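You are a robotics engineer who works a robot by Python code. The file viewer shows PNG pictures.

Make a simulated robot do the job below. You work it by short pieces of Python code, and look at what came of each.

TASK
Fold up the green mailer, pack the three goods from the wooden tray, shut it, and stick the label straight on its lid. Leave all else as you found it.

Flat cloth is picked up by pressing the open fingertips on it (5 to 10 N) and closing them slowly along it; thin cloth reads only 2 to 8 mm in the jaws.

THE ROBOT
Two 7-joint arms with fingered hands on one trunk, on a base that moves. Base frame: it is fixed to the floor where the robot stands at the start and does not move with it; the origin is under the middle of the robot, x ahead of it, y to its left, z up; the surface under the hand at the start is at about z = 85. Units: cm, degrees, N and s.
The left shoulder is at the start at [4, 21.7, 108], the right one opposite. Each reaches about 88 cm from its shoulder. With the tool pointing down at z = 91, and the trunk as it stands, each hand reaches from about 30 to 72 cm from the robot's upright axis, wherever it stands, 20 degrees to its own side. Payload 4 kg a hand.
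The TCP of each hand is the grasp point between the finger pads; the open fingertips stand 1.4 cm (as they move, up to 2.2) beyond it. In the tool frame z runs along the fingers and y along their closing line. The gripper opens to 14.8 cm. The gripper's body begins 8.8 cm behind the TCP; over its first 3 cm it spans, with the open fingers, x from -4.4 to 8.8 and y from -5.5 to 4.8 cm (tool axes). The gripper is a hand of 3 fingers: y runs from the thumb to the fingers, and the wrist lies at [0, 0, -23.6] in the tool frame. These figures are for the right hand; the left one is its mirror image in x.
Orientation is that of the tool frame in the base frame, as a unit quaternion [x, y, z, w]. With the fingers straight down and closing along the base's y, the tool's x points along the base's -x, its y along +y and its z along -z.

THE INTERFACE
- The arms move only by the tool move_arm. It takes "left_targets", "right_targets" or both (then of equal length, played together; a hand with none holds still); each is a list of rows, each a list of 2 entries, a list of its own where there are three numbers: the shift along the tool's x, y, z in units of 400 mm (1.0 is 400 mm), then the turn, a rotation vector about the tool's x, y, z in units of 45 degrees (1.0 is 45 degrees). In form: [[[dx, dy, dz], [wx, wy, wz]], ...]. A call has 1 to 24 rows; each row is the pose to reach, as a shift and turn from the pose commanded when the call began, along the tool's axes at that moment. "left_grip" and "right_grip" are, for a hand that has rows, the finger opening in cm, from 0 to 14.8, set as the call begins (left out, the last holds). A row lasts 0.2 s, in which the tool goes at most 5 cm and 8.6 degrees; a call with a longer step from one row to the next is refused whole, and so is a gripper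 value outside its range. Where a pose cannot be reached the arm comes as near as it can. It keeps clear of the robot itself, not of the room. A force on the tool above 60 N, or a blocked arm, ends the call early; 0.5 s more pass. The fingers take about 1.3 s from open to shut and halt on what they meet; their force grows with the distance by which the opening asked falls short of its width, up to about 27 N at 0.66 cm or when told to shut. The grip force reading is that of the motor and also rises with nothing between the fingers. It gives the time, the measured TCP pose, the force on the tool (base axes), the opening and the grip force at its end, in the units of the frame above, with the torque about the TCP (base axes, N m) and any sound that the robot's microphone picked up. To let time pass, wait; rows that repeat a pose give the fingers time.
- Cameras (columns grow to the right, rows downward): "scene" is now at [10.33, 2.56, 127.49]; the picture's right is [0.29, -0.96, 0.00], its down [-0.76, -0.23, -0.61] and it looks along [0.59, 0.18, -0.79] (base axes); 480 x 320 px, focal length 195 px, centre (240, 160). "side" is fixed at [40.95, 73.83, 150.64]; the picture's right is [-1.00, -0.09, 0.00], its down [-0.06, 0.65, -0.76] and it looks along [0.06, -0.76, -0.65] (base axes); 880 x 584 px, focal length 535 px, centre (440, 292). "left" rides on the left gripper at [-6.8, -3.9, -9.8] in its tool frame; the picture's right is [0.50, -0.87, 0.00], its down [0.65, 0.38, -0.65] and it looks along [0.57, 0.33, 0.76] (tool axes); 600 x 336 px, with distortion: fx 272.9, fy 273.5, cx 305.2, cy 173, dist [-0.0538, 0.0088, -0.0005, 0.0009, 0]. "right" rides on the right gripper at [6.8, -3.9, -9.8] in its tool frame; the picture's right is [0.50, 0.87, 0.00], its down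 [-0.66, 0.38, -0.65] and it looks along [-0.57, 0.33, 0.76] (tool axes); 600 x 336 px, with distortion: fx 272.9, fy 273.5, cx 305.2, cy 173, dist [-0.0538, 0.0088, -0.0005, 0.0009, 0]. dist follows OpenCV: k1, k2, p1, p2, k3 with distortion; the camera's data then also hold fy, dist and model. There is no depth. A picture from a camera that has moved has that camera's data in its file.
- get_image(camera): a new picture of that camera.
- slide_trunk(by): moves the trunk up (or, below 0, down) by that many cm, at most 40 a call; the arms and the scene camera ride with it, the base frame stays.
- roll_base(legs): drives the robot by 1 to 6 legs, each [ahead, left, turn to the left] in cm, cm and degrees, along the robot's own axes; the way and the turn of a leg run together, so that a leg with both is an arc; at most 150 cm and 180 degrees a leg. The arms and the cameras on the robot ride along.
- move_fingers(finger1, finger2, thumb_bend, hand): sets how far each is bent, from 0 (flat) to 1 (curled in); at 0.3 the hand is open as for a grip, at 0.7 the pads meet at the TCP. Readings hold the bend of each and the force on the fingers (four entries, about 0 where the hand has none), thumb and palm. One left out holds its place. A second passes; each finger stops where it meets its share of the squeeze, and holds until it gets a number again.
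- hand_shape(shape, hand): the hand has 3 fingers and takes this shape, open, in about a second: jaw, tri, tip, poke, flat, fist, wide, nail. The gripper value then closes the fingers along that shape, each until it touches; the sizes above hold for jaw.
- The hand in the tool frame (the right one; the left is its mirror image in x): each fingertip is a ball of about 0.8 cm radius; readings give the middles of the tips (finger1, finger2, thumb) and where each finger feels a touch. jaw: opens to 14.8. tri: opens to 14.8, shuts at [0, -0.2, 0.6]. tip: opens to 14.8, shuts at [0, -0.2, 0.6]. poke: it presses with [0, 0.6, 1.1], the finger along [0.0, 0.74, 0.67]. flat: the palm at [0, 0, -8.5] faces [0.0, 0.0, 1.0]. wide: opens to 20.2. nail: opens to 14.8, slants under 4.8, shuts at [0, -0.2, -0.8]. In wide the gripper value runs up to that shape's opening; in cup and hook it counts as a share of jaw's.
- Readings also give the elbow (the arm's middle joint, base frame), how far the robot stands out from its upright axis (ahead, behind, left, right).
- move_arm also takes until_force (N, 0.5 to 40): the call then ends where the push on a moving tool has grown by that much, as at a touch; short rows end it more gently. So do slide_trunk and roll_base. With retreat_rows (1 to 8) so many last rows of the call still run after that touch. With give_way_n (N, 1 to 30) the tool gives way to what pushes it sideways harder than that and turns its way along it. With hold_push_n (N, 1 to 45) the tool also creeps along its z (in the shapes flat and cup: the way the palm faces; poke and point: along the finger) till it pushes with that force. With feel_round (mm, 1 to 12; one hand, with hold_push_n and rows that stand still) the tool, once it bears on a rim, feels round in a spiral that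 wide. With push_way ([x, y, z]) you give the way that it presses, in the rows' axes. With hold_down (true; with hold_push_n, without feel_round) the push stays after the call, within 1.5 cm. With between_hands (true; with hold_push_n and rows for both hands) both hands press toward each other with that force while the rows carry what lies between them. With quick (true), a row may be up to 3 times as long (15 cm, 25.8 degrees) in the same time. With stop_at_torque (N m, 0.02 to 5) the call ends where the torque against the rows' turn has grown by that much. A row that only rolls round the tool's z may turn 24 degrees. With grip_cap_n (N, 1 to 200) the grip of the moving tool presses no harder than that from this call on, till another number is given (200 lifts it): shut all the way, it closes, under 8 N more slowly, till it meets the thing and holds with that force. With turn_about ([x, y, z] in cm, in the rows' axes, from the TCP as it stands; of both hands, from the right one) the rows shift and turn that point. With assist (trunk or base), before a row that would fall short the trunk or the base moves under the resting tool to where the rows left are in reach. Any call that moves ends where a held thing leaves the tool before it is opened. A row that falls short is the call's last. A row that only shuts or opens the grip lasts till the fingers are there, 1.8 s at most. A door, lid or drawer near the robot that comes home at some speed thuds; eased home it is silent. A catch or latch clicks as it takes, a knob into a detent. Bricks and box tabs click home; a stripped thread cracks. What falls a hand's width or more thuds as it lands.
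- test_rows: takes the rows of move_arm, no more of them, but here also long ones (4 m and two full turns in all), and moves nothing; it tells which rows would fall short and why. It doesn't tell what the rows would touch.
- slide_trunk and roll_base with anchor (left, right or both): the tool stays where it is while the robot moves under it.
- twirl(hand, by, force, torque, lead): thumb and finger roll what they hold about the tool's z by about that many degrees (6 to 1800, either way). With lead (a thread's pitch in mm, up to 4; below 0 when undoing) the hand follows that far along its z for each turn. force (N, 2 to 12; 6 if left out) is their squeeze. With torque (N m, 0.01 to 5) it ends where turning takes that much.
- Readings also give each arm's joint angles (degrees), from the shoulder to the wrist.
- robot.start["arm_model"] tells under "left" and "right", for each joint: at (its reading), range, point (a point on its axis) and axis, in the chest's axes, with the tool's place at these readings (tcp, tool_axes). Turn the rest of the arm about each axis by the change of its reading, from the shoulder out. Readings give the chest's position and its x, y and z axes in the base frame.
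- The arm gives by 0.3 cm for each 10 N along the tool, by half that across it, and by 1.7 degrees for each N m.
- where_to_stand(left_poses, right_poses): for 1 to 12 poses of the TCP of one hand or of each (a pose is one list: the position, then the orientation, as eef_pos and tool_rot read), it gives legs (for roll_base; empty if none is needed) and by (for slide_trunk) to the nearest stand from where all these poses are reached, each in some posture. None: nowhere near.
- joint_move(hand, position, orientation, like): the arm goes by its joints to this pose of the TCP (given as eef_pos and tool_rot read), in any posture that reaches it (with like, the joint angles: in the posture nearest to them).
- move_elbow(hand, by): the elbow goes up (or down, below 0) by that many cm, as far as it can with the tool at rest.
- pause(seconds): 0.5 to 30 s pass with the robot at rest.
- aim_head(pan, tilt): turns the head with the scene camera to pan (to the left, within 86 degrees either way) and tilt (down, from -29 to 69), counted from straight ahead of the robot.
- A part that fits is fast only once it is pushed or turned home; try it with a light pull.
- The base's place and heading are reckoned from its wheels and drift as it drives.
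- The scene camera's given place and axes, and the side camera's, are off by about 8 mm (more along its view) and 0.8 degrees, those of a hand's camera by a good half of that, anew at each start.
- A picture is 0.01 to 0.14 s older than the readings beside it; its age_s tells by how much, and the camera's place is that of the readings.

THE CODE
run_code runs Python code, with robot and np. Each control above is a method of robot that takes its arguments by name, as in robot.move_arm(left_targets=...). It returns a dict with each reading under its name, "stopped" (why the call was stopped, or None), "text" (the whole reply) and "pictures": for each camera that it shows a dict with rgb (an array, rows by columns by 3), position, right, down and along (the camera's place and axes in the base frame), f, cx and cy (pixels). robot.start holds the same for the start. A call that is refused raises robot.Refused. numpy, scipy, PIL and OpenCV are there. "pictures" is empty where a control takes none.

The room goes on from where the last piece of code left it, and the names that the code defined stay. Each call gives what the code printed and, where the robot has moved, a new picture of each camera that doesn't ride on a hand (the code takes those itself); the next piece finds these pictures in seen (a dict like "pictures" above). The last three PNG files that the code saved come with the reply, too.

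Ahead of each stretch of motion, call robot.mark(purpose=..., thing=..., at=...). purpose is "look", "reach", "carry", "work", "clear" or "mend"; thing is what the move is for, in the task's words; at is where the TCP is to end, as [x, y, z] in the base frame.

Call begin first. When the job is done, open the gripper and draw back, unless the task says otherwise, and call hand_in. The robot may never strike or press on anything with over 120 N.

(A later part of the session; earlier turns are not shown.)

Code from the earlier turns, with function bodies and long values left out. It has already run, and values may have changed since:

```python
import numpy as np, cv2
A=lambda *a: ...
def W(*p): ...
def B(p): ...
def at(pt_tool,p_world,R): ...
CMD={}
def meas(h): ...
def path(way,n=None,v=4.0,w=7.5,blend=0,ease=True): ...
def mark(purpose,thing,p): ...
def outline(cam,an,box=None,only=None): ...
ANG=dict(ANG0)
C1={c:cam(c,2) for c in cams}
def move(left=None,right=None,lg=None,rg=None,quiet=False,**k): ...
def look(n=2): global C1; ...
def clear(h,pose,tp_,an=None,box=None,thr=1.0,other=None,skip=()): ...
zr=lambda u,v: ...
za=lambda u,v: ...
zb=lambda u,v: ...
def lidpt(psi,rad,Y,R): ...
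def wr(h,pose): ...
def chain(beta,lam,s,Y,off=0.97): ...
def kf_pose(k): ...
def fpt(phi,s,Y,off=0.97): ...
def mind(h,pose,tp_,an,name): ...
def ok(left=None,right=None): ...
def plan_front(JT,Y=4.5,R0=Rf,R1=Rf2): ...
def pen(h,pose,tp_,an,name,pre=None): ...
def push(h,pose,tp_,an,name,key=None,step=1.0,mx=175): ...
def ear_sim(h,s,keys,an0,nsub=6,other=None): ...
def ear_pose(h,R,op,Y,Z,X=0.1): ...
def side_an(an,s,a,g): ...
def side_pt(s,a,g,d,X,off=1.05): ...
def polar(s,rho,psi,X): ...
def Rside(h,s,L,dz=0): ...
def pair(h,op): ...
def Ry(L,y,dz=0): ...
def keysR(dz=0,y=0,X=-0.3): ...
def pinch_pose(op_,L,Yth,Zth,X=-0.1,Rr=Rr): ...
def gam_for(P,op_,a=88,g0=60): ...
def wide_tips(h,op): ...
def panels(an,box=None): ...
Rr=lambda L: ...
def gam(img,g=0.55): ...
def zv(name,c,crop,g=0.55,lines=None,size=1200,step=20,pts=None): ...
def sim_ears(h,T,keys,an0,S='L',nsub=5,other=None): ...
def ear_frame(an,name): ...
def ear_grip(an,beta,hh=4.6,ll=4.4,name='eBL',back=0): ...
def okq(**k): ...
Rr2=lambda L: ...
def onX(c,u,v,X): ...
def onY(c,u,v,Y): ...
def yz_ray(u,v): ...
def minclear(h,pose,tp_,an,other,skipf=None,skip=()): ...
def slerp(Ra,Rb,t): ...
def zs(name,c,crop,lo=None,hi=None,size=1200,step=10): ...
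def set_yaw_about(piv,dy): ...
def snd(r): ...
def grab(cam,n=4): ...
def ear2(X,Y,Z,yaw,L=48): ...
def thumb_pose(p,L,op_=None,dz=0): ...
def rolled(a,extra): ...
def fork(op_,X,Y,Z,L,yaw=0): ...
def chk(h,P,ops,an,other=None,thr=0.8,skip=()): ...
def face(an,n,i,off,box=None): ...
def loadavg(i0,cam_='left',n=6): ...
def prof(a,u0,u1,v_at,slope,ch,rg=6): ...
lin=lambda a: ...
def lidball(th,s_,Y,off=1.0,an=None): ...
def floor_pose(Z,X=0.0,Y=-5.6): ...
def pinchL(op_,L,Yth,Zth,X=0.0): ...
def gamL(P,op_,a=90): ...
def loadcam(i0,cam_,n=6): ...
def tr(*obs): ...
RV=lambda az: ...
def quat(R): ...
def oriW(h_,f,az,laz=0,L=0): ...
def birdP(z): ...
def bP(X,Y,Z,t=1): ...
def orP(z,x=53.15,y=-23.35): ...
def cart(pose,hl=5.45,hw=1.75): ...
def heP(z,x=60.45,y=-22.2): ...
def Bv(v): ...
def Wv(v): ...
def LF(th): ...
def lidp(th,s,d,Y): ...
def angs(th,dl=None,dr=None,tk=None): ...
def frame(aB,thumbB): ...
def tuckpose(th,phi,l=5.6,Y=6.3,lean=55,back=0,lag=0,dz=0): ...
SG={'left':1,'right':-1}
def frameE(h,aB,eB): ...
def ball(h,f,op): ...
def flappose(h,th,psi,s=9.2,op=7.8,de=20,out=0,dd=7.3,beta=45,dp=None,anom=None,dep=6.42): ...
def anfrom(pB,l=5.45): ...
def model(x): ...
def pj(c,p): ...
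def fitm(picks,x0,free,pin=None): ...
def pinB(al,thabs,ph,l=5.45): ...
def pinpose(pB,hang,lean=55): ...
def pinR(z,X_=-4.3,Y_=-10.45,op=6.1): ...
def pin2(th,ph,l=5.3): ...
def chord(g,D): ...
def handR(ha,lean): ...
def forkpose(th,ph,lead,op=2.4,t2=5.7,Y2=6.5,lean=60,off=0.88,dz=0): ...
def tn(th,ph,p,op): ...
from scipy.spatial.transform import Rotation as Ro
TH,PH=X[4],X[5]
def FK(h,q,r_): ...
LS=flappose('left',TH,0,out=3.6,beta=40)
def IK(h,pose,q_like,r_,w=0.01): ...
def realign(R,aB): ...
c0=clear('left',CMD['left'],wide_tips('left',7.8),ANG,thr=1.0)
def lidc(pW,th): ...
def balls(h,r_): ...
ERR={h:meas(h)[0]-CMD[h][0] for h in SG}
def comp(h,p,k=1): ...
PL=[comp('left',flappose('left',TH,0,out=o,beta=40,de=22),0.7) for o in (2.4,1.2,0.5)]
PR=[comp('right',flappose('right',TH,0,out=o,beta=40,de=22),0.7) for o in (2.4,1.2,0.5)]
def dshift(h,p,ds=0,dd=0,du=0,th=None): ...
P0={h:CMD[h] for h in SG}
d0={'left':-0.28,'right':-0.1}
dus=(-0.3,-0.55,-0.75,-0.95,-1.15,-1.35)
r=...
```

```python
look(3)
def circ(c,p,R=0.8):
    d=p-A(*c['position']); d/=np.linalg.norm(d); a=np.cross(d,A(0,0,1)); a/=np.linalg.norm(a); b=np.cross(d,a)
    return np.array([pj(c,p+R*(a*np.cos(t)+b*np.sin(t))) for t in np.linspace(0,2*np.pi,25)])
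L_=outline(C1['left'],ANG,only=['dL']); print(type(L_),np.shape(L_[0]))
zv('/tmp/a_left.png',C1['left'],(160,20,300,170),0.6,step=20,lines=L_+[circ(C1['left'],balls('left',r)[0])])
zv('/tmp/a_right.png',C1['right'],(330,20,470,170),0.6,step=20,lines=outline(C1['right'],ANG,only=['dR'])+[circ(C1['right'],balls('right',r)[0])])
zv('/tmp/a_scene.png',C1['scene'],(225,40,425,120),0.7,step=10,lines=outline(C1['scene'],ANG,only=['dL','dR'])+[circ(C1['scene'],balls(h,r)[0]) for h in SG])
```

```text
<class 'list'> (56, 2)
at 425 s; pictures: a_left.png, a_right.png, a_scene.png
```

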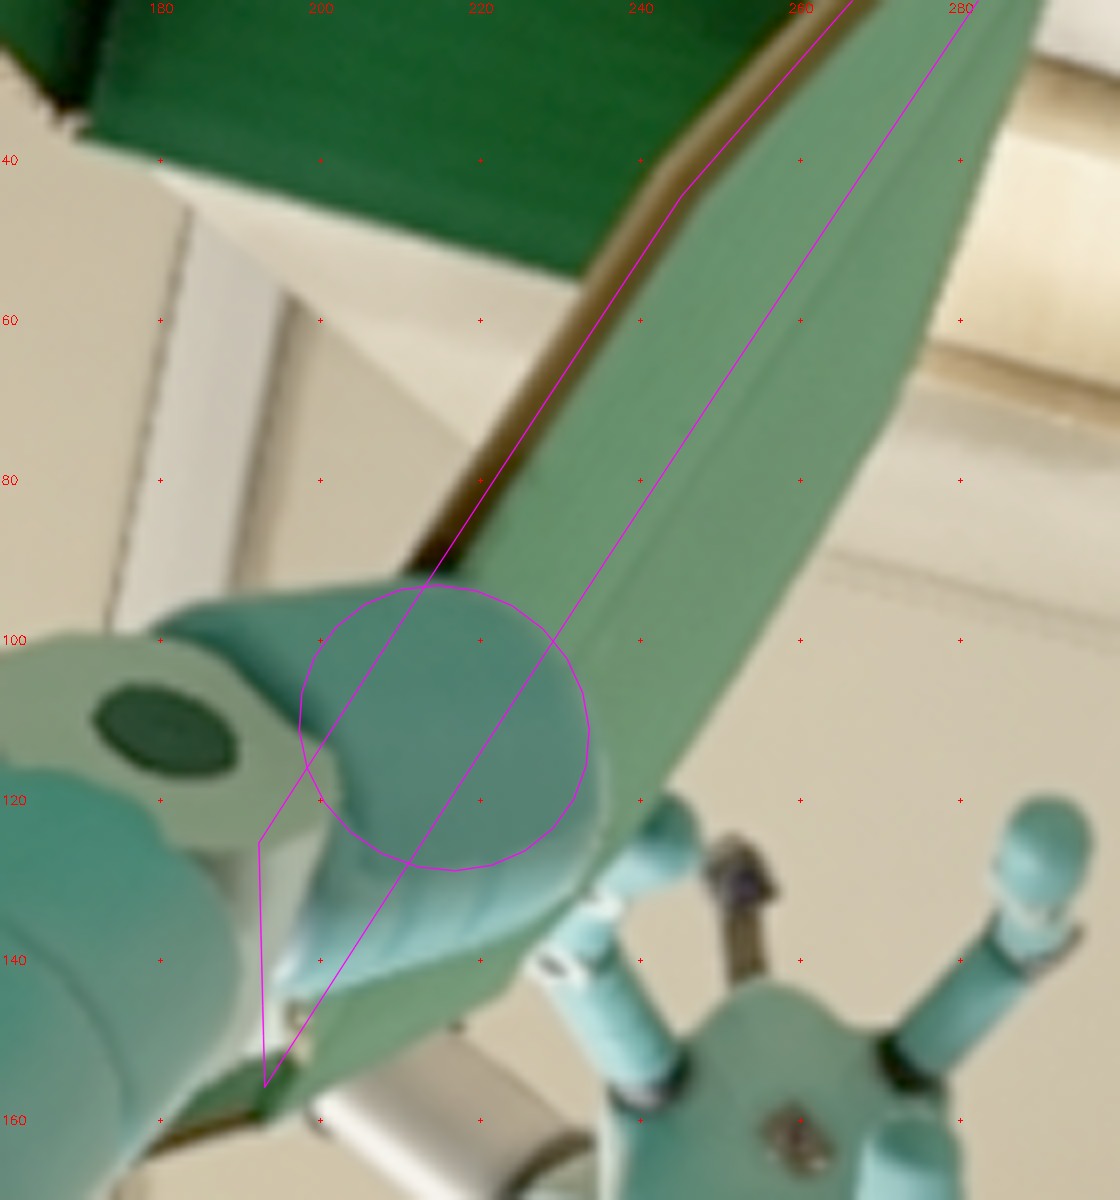

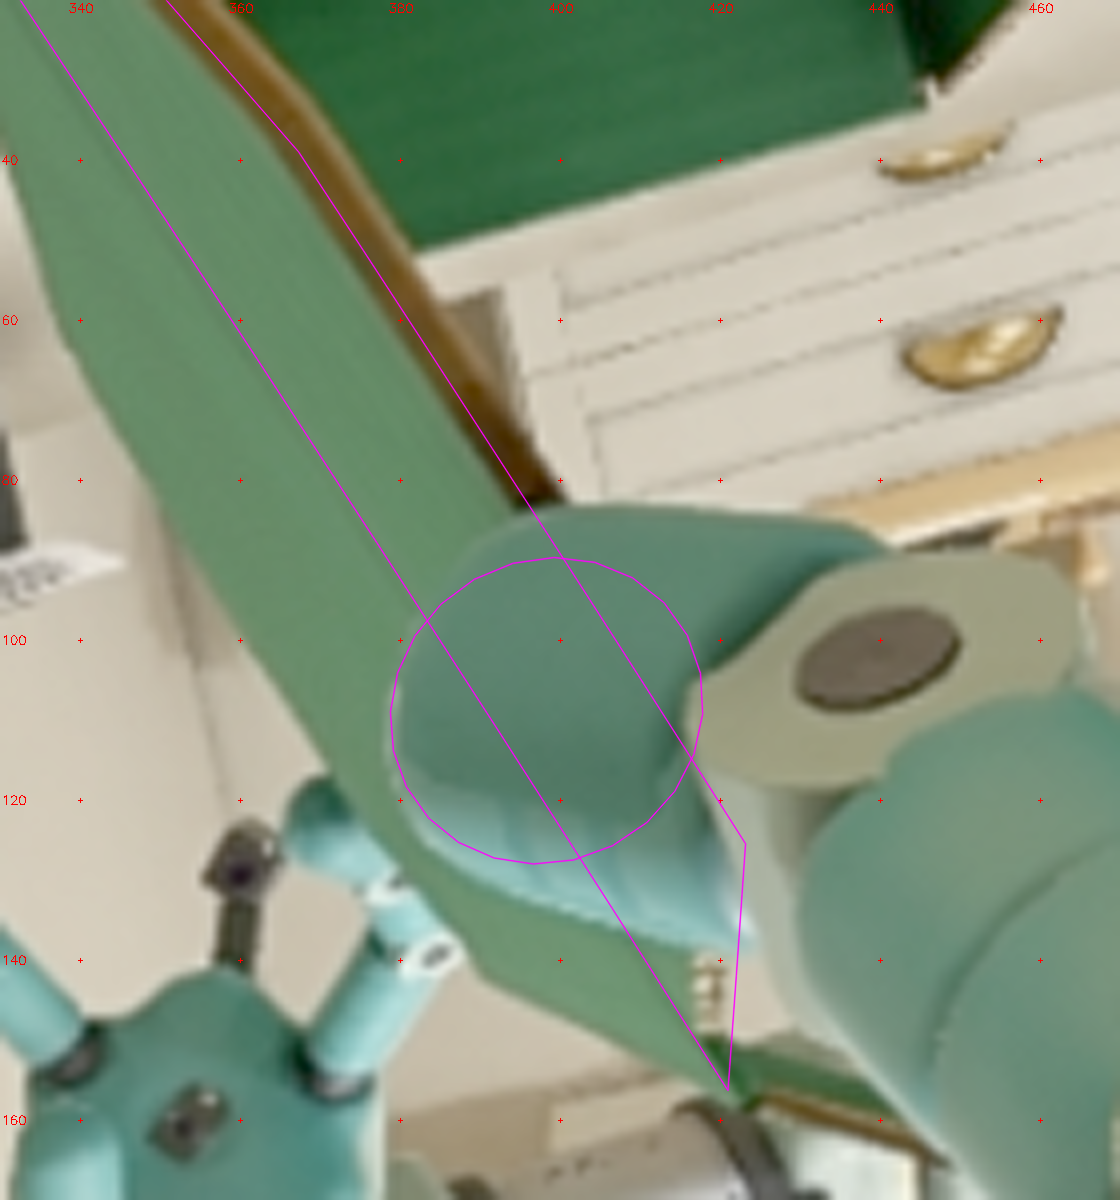

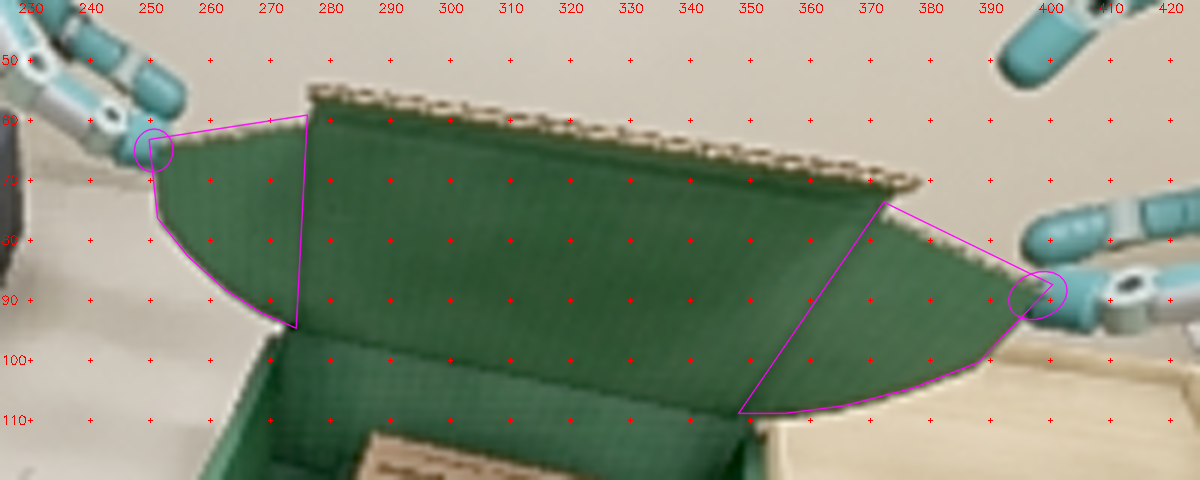

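```python
P0={h:CMD[h] for h in SG}
seq=[(0.0,0.55),(0.2,0.85),(0.3,0.75),(0.3,0.55),(0.3,0.38),(0.3,0.22),(0.3,0.06),(0.3,-0.1)]
mark('mend','dust flaps of the mailer',P0['left'][0])
r=move(left=[dshift('left',P0['left'],-0.5*min(1,(i+1)/3),dd,du) for i,(dd,du) in enumerate(seq)],right=[dshift('right',P0['right'],-0.5*min(1,(i+1)/3),dd,du+0.0) for i,(dd,du) in enumerate(seq)],until_force=3)
def rep(r,th):
    for h in SG:
        m=meas(h); t=r[h+'_touch'][0] if h+'_touch' in r else None
        print(h,[lidc(b,th).round(2) for b in balls(h,r)],'touch',None if t is None or isinstance(t,str) else lidc(m[0]+m[1]@A(*t),th).round(2))
rep(r,TH)
look(2)
zv('/tmp/a_left.png',C1['left'],(160,20,300,170),0.6,step=20,lines=outline(C1['left'],ANG,only=['dL'])+[circ(C1['left'],balls('left',r)[0])],size=700)
zv('/tmp/a_right.png',C1['right'],(330,20,470,170),0.6,step=20,lines=outline(C1['right'],ANG,only=['dR'])+[circ(C1['right'],balls('right',r)[0])],size=700)
zv('/tmp/a_side.png',C1['side'],(335,170,505,390),0.6,step=10,lines=outline(C1['side'],ANG,only=['lid','tuck','dL','dR','F']))
```

```text
t 427.4 stopped: None
  left tcpB [ 9.02 16.64 17.23] F_B [ 0.   0.  -1.4] open 7.76 gf 0.2 ff [0.1, 0.0, 0.1, 0.0, 0.0, 0.1] q [102.0, 33.9, -99.1, 52.1, -53.7, 94.1, 30.9]
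     tipsB [[4.44, 16.55, 15.98], [10.45, 13.62, 20.69], [12.19, 18.21, 14.02]]
  right tcpB [  8.81 -16.52  17.03] F_B [ 0.51 -0.07  1.1 ] open 7.73 gf 0.0 ff [0.4, 0.0, 0.1, 0.0, 0.1, 0.0] q [84.9, 43.7, -61.0, 68.0, -84.7, 97.6, 50.0]
     tipsB [[4.34, -16.37, 15.8], [10.3, -13.65, 20.52], [11.96, -18.07, 13.8]]
  + right_touch : [[4.44, 3.0, 1.0], None, None]
  + left joints allow a turn about the tool's z of : [200.0, -160.0]
  + right joints allow a turn about the tool's z of : [120.0, -220.0]
   left err [-0.02  0.18  0.08] 0.4 elbow [31.72, 48.56, 112.69]
   right err [-0.04 -0.04  0.01] 0.3 elbow [28.34, -35.91, 105.72]
left [array([ 8.77, -0.29, 16.33]), array([11.12, -7.56, 13.4 ]), array([ 4.26, -6.89, 17.98])] touch None
right [array([  8.63,  -0.14, -16.14]), array([ 11.01,  -7.35, -13.42]), array([  4.13,  -6.6 , -17.84])] touch [  9.01   0.58 -15.91]
at 427 s; pictures: scene, side, a_left.png, a_right.png, a_side.png
```

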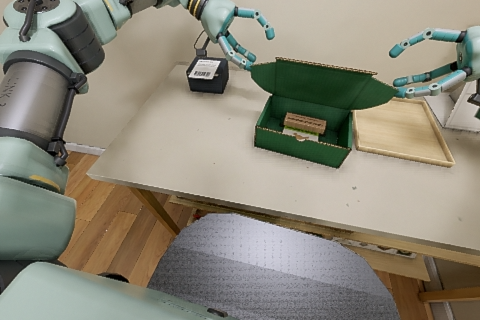

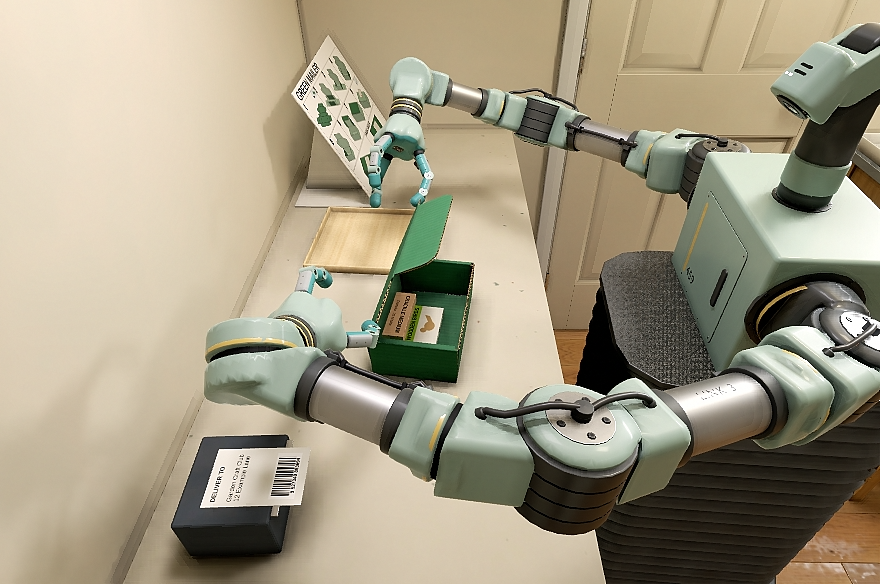

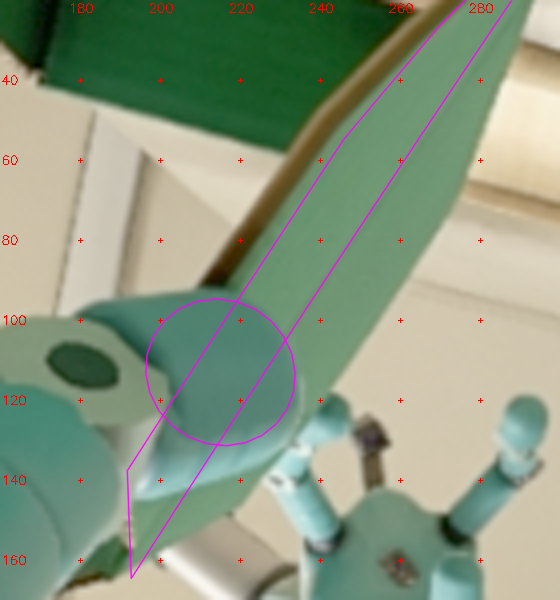

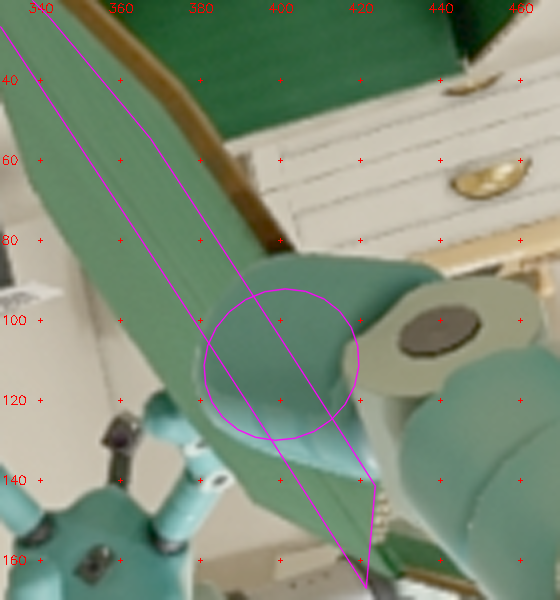

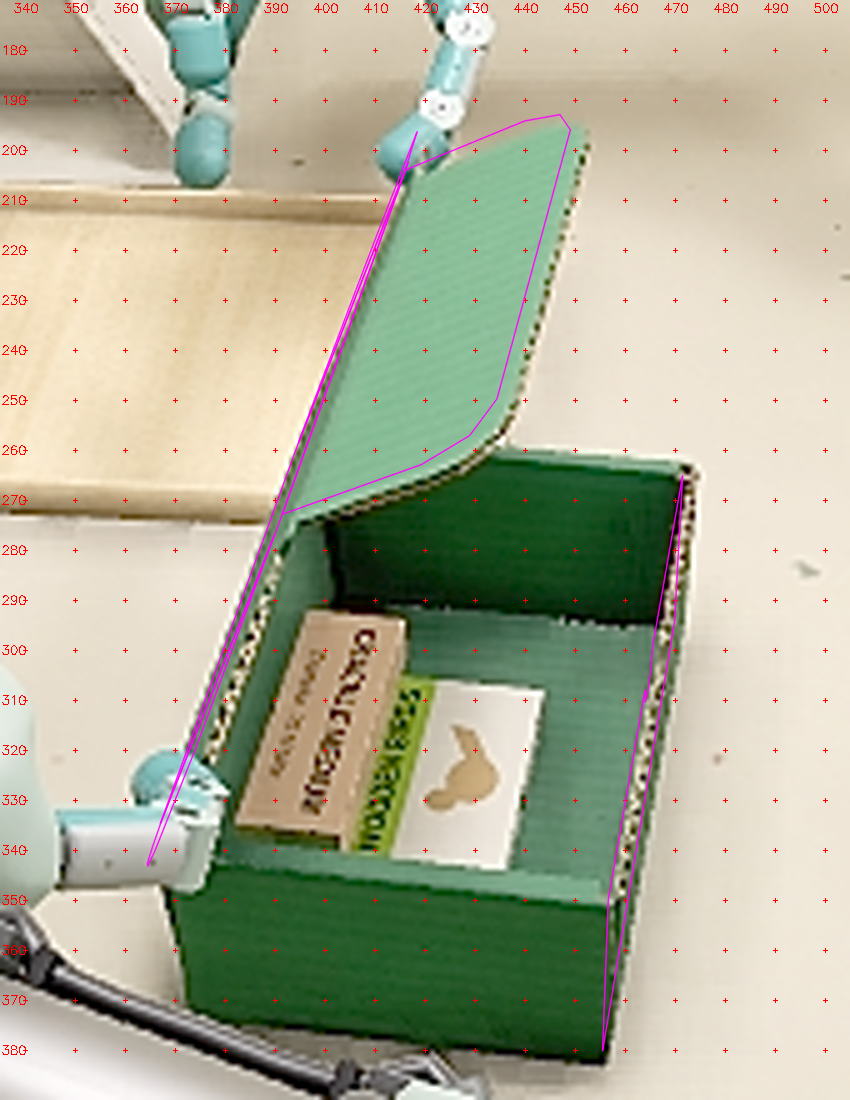

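```python
def Vpose(h,th,psi,s=8.3,out=0,yaw=15,up=22,dep=6.05,dd=0):
    sg=SG[h]; H,es,ed=LF(th); U=A(0,sg,0); y,u_=np.radians(yaw),np.radians(up); ps=np.radians(psi)
    a=np.cos(u_)*(np.cos(y)*U+np.sin(y)*ed)+np.sin(u_)*es
    f1=np.cos(y)*ed-np.sin(y)*U                      # radial direction of finger1
    z=-Wv(a); r1=Wv(f1); r1-=z*(r1@z); r1/=np.linalg.norm(r1)
    t1=A(-sg*0.866,0.5,0); M=np.c_[t1,np.cross(A(0,0,1),t1),A(0,0,1)]
    R=np.c_[r1,np.cross(z,r1),z]@M.T
    p=lidp(th,s,dep*np.sin(ps)+dd,sg*(9.85+dep*np.cos(ps)+out))
    return at(A(0,0.4,1.25),W(*p),R)
for h in SG:
    p=Vpose(h,TH,0); print(h,Bv(-p[1][:,2]).round(2),wr(h,p),[lidc(p[0]+p[1]@ball(h,f,0),TH).round(2) for f in range(3)],np.degrees(Ro.from_matrix(CMD[h][1].T@p[1]).magnitude()))
PP={}
for h in SG:
    g=Vpose(h,TH,0,out=1.3,dd=-0.1); c=CMD[h]
    m1=dshift(h,c,0,0,1.3); m2=(0.5*(c[0]+g[0])+Wv(A(0,SG[h]*1.6,0)),slerp(c[1],g[1],0.45))
    PP[h]=[m1]+path([m1,m2,g],n=5,blend=1)
print(ok(PP['left'],PP['right']))
for h in SG: chk(h,PP[h],[5,2.5,0.5,0,0,0],ANG,thr=1.0)
for th,psi,yw in ((64,10,15),(68,45,25),(72,80,33),(72,100,35)):
    p=Vpose('left',th,psi,yaw=yw); print(psi,B(p[0]).round(1),round(wr('left',p),1),round(wr('right',Vpose('right',th,psi,yaw=yw)),1),clear('left',p,wide_tips('left',0),angs(th,psi,None,41),thr=1.0))
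```

```text
left [-0.35  0.9   0.27] 49.41744948251136 [array([ 8.12,  0.7 , 16.21]), array([ 8.76, -0.52, 16.27]), array([ 7.48, -0.39, 16.77])] 24.399440773056526
right [-0.35 -0.9   0.27] 45.89753962955074 [array([  8.12,   0.7 , -16.21]), array([  8.76,  -0.52, -16.27]), array([  7.48,  -0.39, -16.77])] 24.399440773056522
OK
0 [ 9.  17.8 17.1] 5 wr 61.4 
1 [ 8.3 18.2 16.9] 2.5 wr 59.9 
2 [ 7.  18.9 16.4] 0.5 wr 57.1 
3 [ 5.9 18.9 16. ] 0 wr 54.3 
4 [ 4.8 18.6 15.6] 0 wr 51.5 f0_tip/dL 0.7 f0_dist/dL 1.0
5 [ 4.2 18.5 15.4] 0 wr 50.0 f0_tip/dL 0.7 f1_tip/dL 0.7 f1_dist/dL 0.9
0 [  8.8 -17.8  17. ] 5 wr 57.9 f0_tip/dR 1.0
1 [  8.2 -18.2  16.8] 2.5 wr 56.4 
2 [  6.9 -18.9  16.3] 0.5 wr 53.5 
3 [  5.8 -18.9  16. ] 0 wr 50.7 
4 [  4.8 -18.6  15.6] 0 wr 47.9 f0_tip/dR 0.7 f0_dist/dR 1.0
5 [  4.2 -18.5  15.4] 0 wr 46.4 f0_tip/dR 0.7 f1_tip/dR 0.7 f1_dist/dR 0.9
10 [ 2.4 17.1 14.6] 47.2 43.7 f1_tip/dL -0.4 f0_tip/dL -0.2 f1_dist/dL -0.2 f2_tip/dL -0.1 f0_dist/dL 0.3 f2_dist/dL 0.3
45 [-0.3 15.4 13.6] 41.0 37.5 f0_tip/dL -0.4 f1_tip/dL -0.2 f2_tip/dL -0.0 f1_dist/dL 0.0 f0_dist/dL 0.1 f2_dist/dL 0.5
80 [-1.6 12.1 13.5] 36.1 32.8 f0_tip/dL -0.4 f1_tip/dL -0.2 f1_dist/dL 0.0 f0_dist/dL 0.1 f2_tip/dL 0.2 f2_dist/dL 0.6
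100 [-1.6 10.  13.5] 34.9 31.7 f0_tip/dL -0.3 f1_tip/dL -0.3 f1_dist/dL -0.1 f0_dist/dL 0.1 f2_tip/dL 0.2 f2_dist/dL 0.7
at 427 s; pictures: scene, side
```

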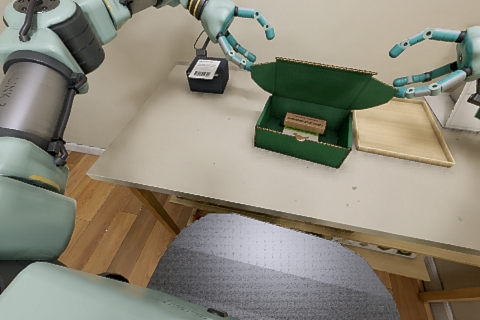

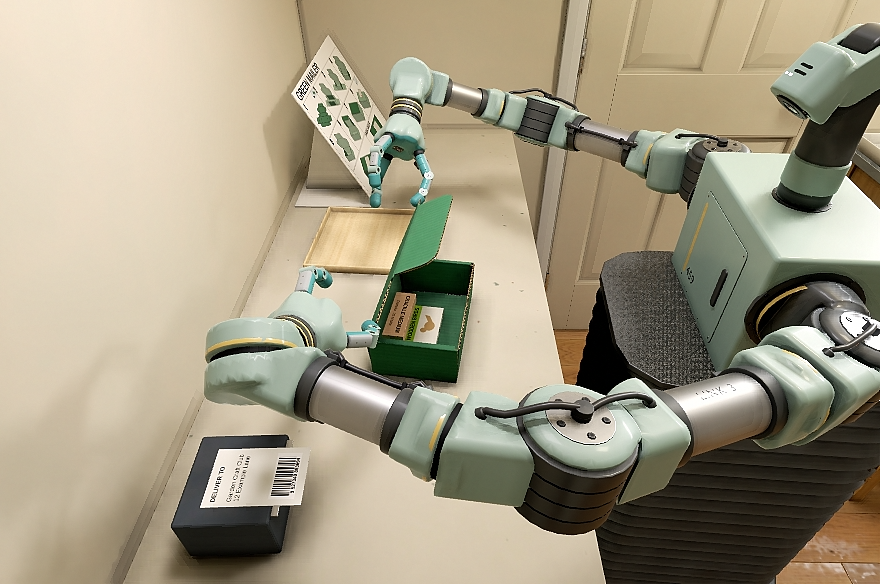

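```python
for h in SG:
    g=Vpose(h,TH,0,out=1.2,dd=-0.1,up=26); c=CMD[h]
    m1=dshift(h,c,0,0,1.3); m2=(0.5*(c[0]+g[0])+Wv(A(0,SG[h]*1.6,0)),slerp(c[1],g[1],0.45))
    PP[h]=[m1]+path([m1,m2,g],n=5,blend=1)
mark('reach','dust flaps of the mailer',PP['left'][-1][0])
r=move(left=PP['left'],right=PP['right'],lg=0,rg=0,grip_cap_n=20)
rep(r,TH); print(r['left_fingertips'],r['right_fingertips'])
look(3)
zv('/tmp/a_left.png',C1['left'],(220,50,380,220),0.6,step=20,lines=outline(C1['left'],ANG,only=['dL'])+[circ(C1['left'],b,0.6) for b in balls('left',r)],size=900)
zv('/tmp/a_right.png',C1['right'],(230,50,390,220),0.6,step=20,lines=outline(C1['right'],ANG,only=['dR'])+[circ(C1['right'],b,0.6) for b in balls('right',r)],size=900)
zv('/tmp/a_side.png',C1['side'],(335,170,505,390),0.6,step=10,lines=outline(C1['side'],ANG,only=['lid','tuck','dL','dR','F']))
```

```text
t 430.3 stopped: None
  left tcpB [ 4.17 18.53 15.53] F_B [ 0.88  0.36 -0.5 ] open 0.0 gf 0.7 ff [0.0, 0.0, 0.1, 0.0, 0.0, 0.0] q [92.9, 58.0, -90.7, 93.6, -43.5, 47.0, 53.9]
     tipsB [[3.73, 17.78, 15.07], [4.75, 17.67, 16.27], [4.85, 18.31, 14.87]]
  right tcpB [  4.27 -18.44  15.54] F_B [ 0.1   0.01 -0.8 ] open 0.0 gf 0.0 ff [0.0, 0.0, 0.0, 0.1, 0.0, 0.0] q [60.8, 61.3, -45.1, 103.0, -78.1, 57.1, 77.2]
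     tipsB [[3.8, -17.44, 15.06], [4.79, -17.64, 16.42], [4.92, -18.12, 14.97]]
  + left joints allow a turn about the tool's z of : [240.0, -160.0]
  + right joints allow a turn about the tool's z of : [100.0, -250.0]
   left err [-0.05  0.14  0.03] 0.4 elbow [22.01, 59.92, 107.85]
   right err [ 0.05 -0.06  0.04] 0.3 elbow [18.0, -43.4, 99.35]
left [array([ 8.18,  0.58, 17.55]), array([ 8.96, -0.79, 17.43]), array([ 7.61, -0.4 , 18.08])] touch None
right [array([  8.15,   0.52, -17.21]), array([  9.09,  -0.88, -17.4 ]), array([  7.68,  -0.5 , -17.89])] touch None
[[-0.64, 0.37, 0.64], [0.93, 0.5, 0.71], [-0.02, -0.72, 0.65]] [[0.68, 0.51, 0.85], [-0.99, 0.6, 0.6], [-0.02, -0.59, 0.71]]
at 430 s; pictures: scene, side, a_left.png, a_right.png, a_side.png
```

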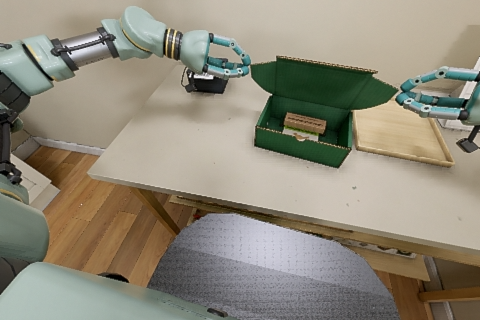

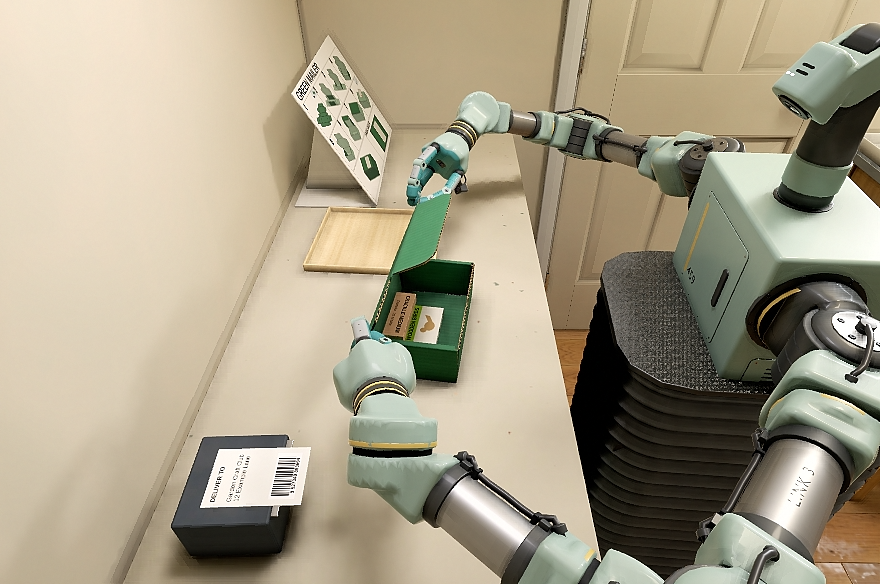

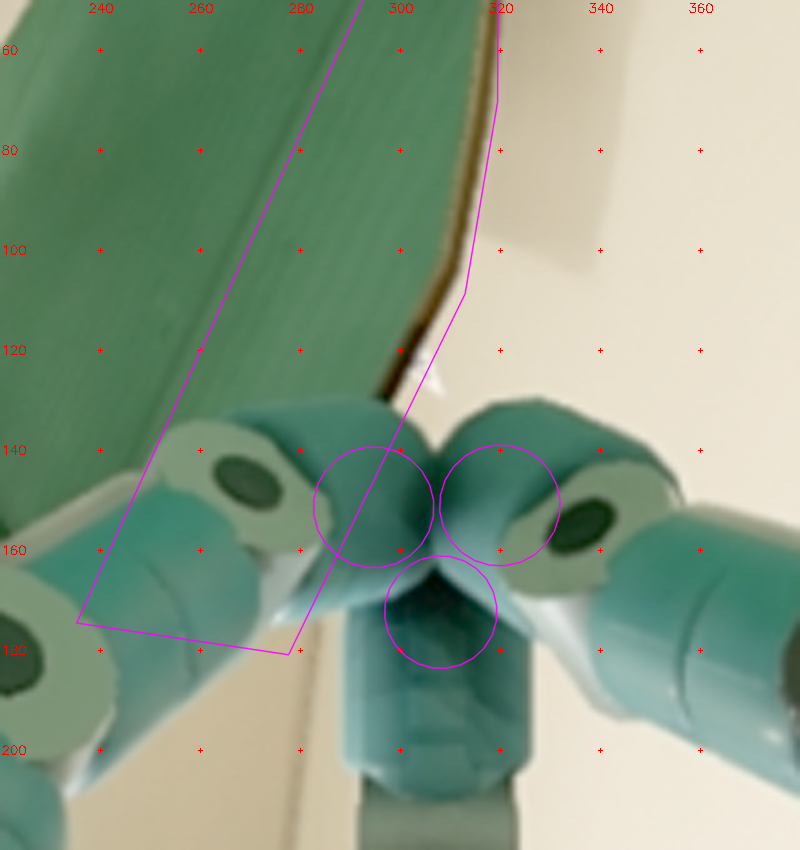

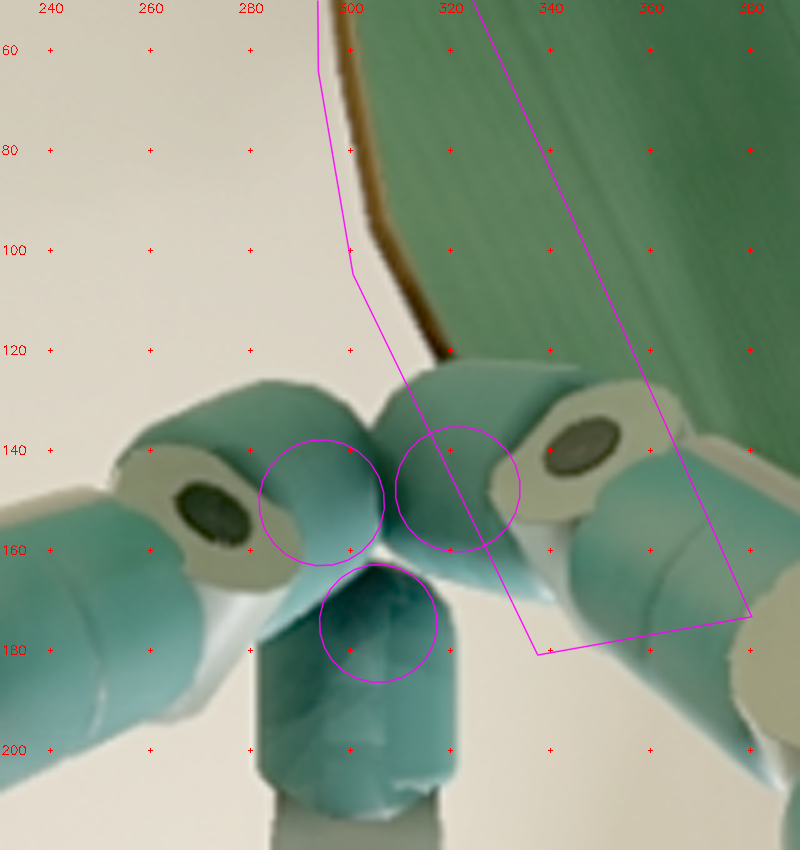

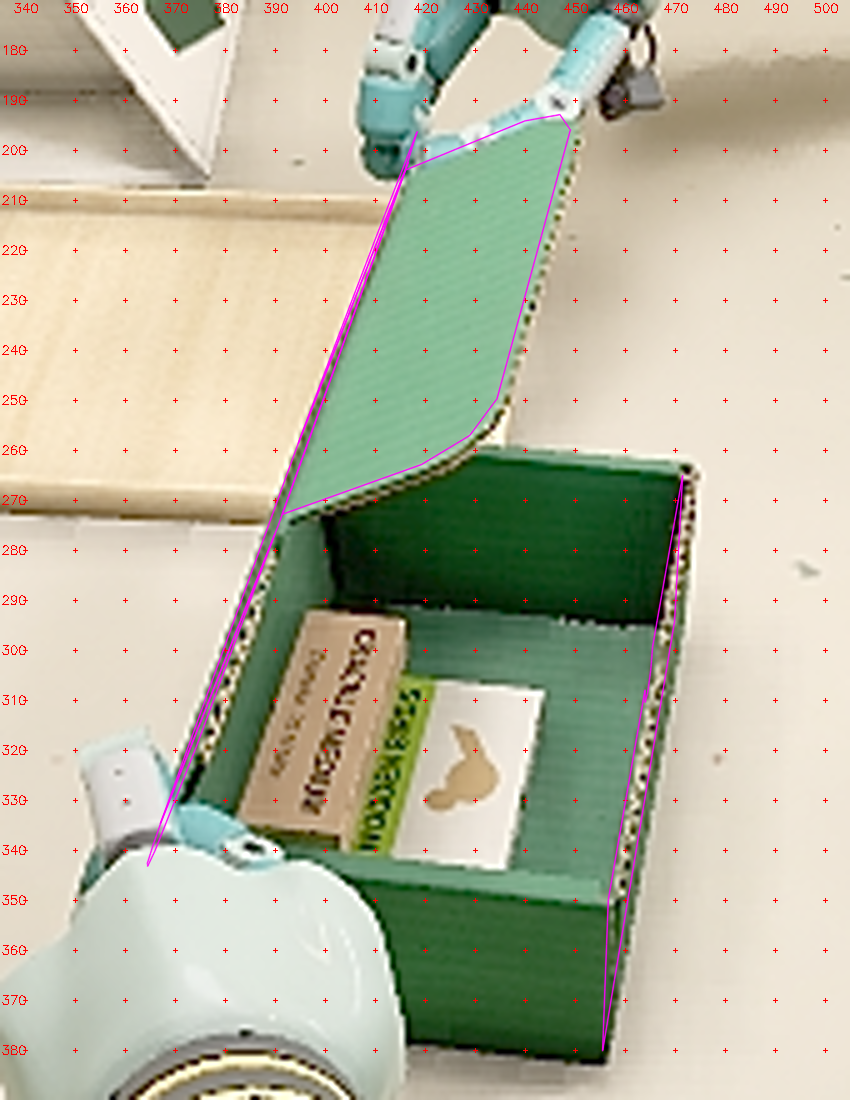

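```python
P0={h:CMD[h] for h in SG}; d0={'left':0.22,'right':0.27}
dus=(-0.35,-0.7,-0.95,-1.15,-1.35,-1.55,-1.75)
mark('work','dust flaps of the mailer',Vpose('left',72,100)[0])
r=move(left=[dshift('left',P0['left'],0,d0['left'],du-0.1) for du in dus],right=[dshift('right',P0['right'],0,d0['right'],du) for du in dus],until_force=3)
rep(r,TH); print(r['left_fingertips'],r['right_fingertips'])
look(2)
zv('/tmp/a_left.png',C1['left'],(220,50,380,220),0.6,step=20,lines=outline(C1['left'],ANG,only=['dL']),size=700)
zv('/tmp/a_right.png',C1['right'],(230,50,390,220),0.6,step=20,lines=outline(C1['right'],ANG,only=['dR']),size=700)
zv('/tmp/a_side.png',C1['side'],(335,170,505,390),0.6,step=10,lines=outline(C1['side'],ANG,only=['lid','tuck','dL','dR','F']))
```

```text
t 431.6 stopped: stopped in row 4 (left hand): the force on the tool changed by as much as was asked; the commanded pose now lies on the row's line, as far along as the tool got
  left tcpB [ 3.9  17.78 15.53] F_B [ 0.11 -0.19  0.2 ] open 0.0 gf 20.4 ff [0.1, 0.0, 0.0, 0.0, 0.0, 0.0] q [92.9, 57.7, -90.9, 94.5, -43.8, 45.7, 55.0]
     tipsB [[3.63, 17.03, 15.33], [4.17, 17.12, 16.01], [4.42, 17.6, 15.02]]
  right tcpB [  3.98 -17.74  15.4 ] F_B [ 0.24 -0.59  0.  ] open 0.0 gf 20.1 ff [0.0, 0.0, 0.0, 0.0, 0.1, 0.0] q [60.7, 61.2, -45.4, 104.1, -78.8, 56.2, 78.7]
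     tipsB [[3.56, -16.87, 15.08], [4.33, -17.12, 15.88], [4.46, -17.39, 15.01]]
  + left joints allow a turn about the tool's z of : [240.0, -160.0]
  + right joints allow a turn about the tool's z of : [100.0, -250.0]
  + stopped in row 4 (left hand) : the force on the tool changed by as much as was asked; the commanded pose now lies on the row's line, as far along as the tool got
   left err [-0.11  1.24  0.11] 0.4 elbow [22.51, 59.91, 107.91]
   right err [ 0.01 -1.11 -0.01] 0.3 elbow [18.25, -43.62, 99.06]
left [array([ 8.46,  0.59, 16.8 ]), array([ 8.92, -0.15, 16.88]), array([ 7.9 , -0.05, 17.37])] touch None
right [array([  8.26,   0.74, -16.64]), array([  8.74,  -0.26, -16.89]), array([  7.88,  -0.08, -17.15])] touch None
[[-0.34, 0.42, 0.61], [0.53, 0.44, 0.51], [-0.02, -0.55, 0.51]] [[0.53, 0.51, 0.7], [-0.58, 0.37, 0.51], [-0.03, -0.36, 0.61]]
at 432 s; pictures: scene, side, a_left.png, a_right.png, a_side.png
```

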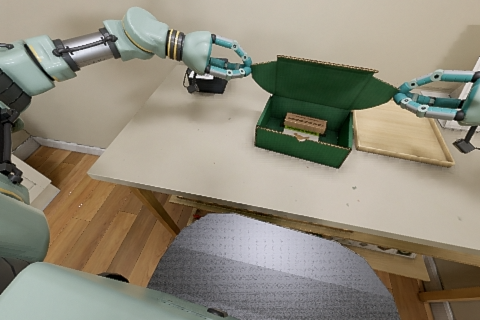

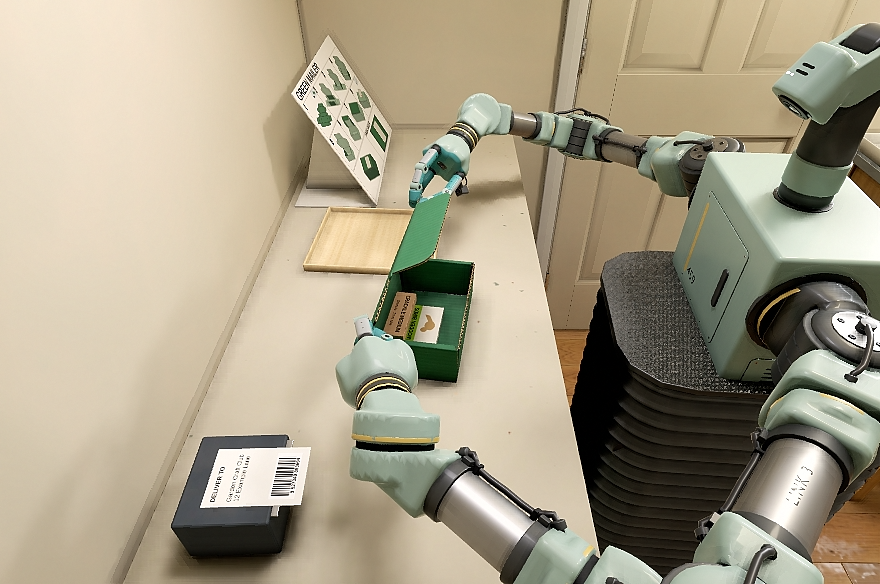

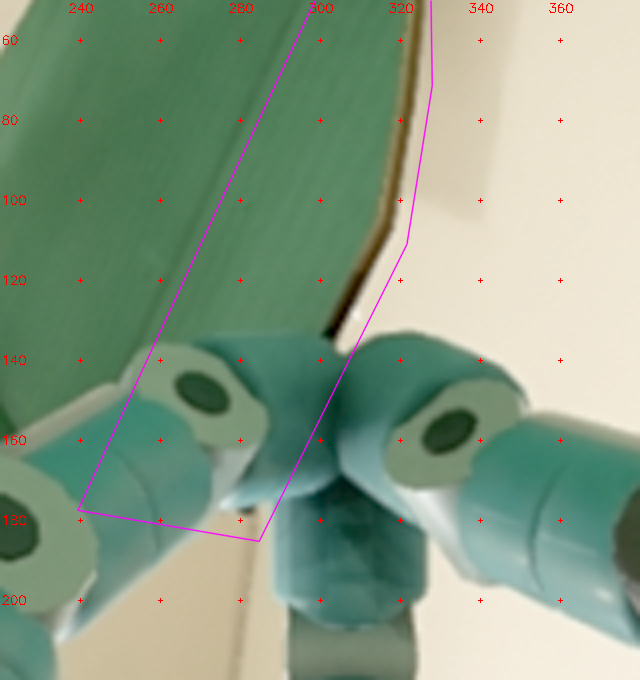

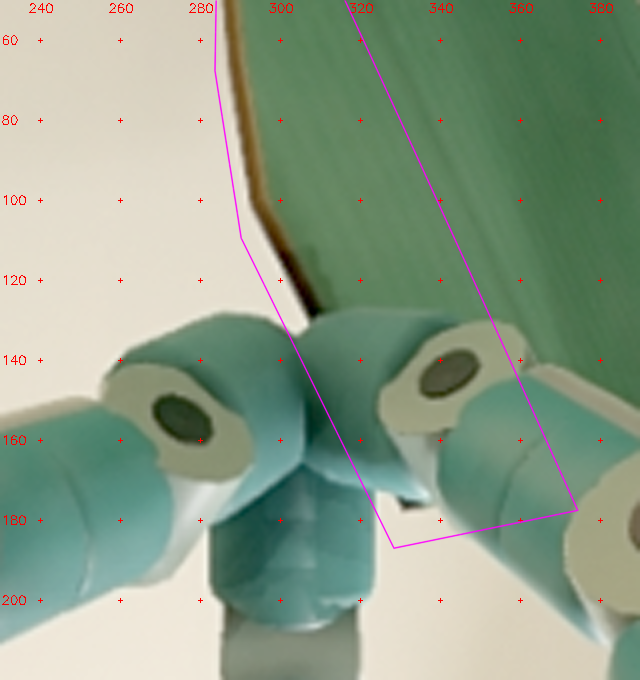

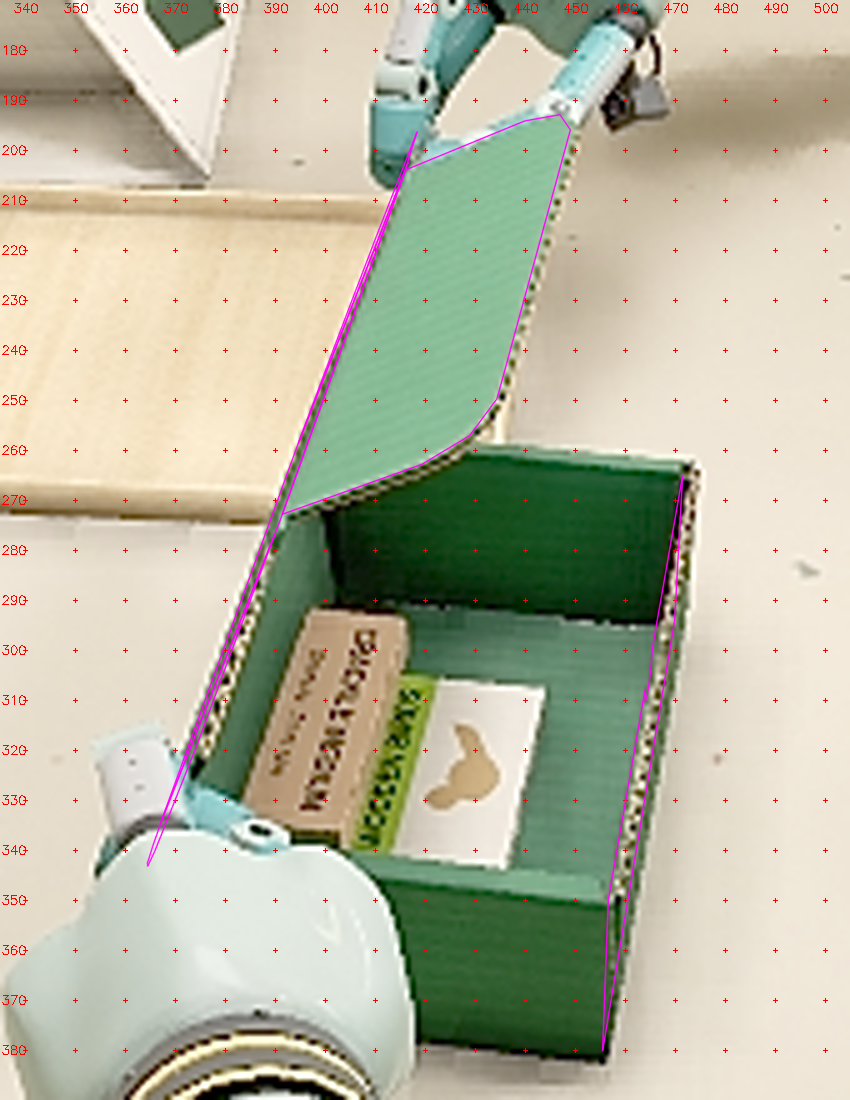

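```python
P0={h:CMD[h] for h in SG}; d0={'left':-0.05,'right':-0.1}
dus=(-0.2,-0.4,-0.6,-0.8,-1.0)
r=move(left=[dshift('left',P0['left'],0,d0['left'],du) for du in dus],right=[dshift('right',P0['right'],0,d0['right'],du) for du in dus],until_force=3.5)
rep(r,TH); print(r['left_fingertips'],r['right_fingertips'])
look(2)
zv('/tmp/a_left.png',C1['left'],(220,50,380,220),0.6,step=20,lines=outline(C1['left'],ANG,only=['dL']),size=700)
zv('/tmp/a_right.png',C1['right'],(230,50,390,220),0.6,step=20,lines=outline(C1['right'],ANG,only=['dR']),size=700)
zv('/tmp/a_side.png',C1['side'],(335,170,505,390),0.6,step=10,lines=outline(C1['side'],ANG,only=['lid','tuck','dL','dR','F']))
```

```text
t 432.7 stopped: stopped in row 3 (right hand): the force on the tool changed by as much as was asked; the commanded pose now lies on the row's line, as far along as the tool got
  left tcpB [ 4.11 17.86 15.46] F_B [-0.19  1.29  0.8 ] open 0.0 gf 20.2 ff [0.0, 0.1, 0.1, 0.0, 0.1, 0.0] q [92.9, 57.7, -90.8, 94.4, -43.8, 45.7, 55.0]
     tipsB [[3.83, 17.12, 15.26], [4.38, 17.2, 15.94], [4.63, 17.69, 14.95]]
  right tcpB [  3.96 -17.77  15.43] F_B [ 0.09 -1.4  -0.4 ] open 0.0 gf 20.6 ff [0.0, 0.1, 0.1, 0.0, 0.0, 0.0] q [60.9, 61.2, -45.4, 104.1, -78.8, 56.2, 78.8]
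     tipsB [[3.61, -16.96, 15.1], [4.31, -17.15, 15.91], [4.44, -17.42, 15.04]]
  + left joints allow a turn about the tool's z of : [240.0, -160.0]
  + right joints allow a turn about the tool's z of : [100.0, -250.0]
  + stopped in row 3 (right hand) : the force on the tool changed by as much as was asked; the commanded pose now lies on the row's line, as far along as the tool got
   left err [ 0.16  1.08 -0.09] 0.0 elbow [22.62, 59.99, 107.49]
   right err [-0.11 -1.03 -0.  ] 0.2 elbow [18.25, -43.62, 99.06]
left [array([ 8.33,  0.43, 16.88]), array([ 8.78, -0.32, 16.97]), array([ 7.76, -0.21, 17.45])] touch None
right [array([  8.26,   0.69, -16.73]), array([  8.77,  -0.25, -16.92]), array([  7.91,  -0.07, -17.19])] touch None
[[-0.34, 0.42, 0.61], [0.53, 0.44, 0.51], [-0.02, -0.55, 0.51]] [[0.49, 0.43, 0.68], [-0.58, 0.37, 0.51], [-0.03, -0.36, 0.61]]
at 433 s; pictures: scene, side, a_left.png, a_right.png, a_side.png
```

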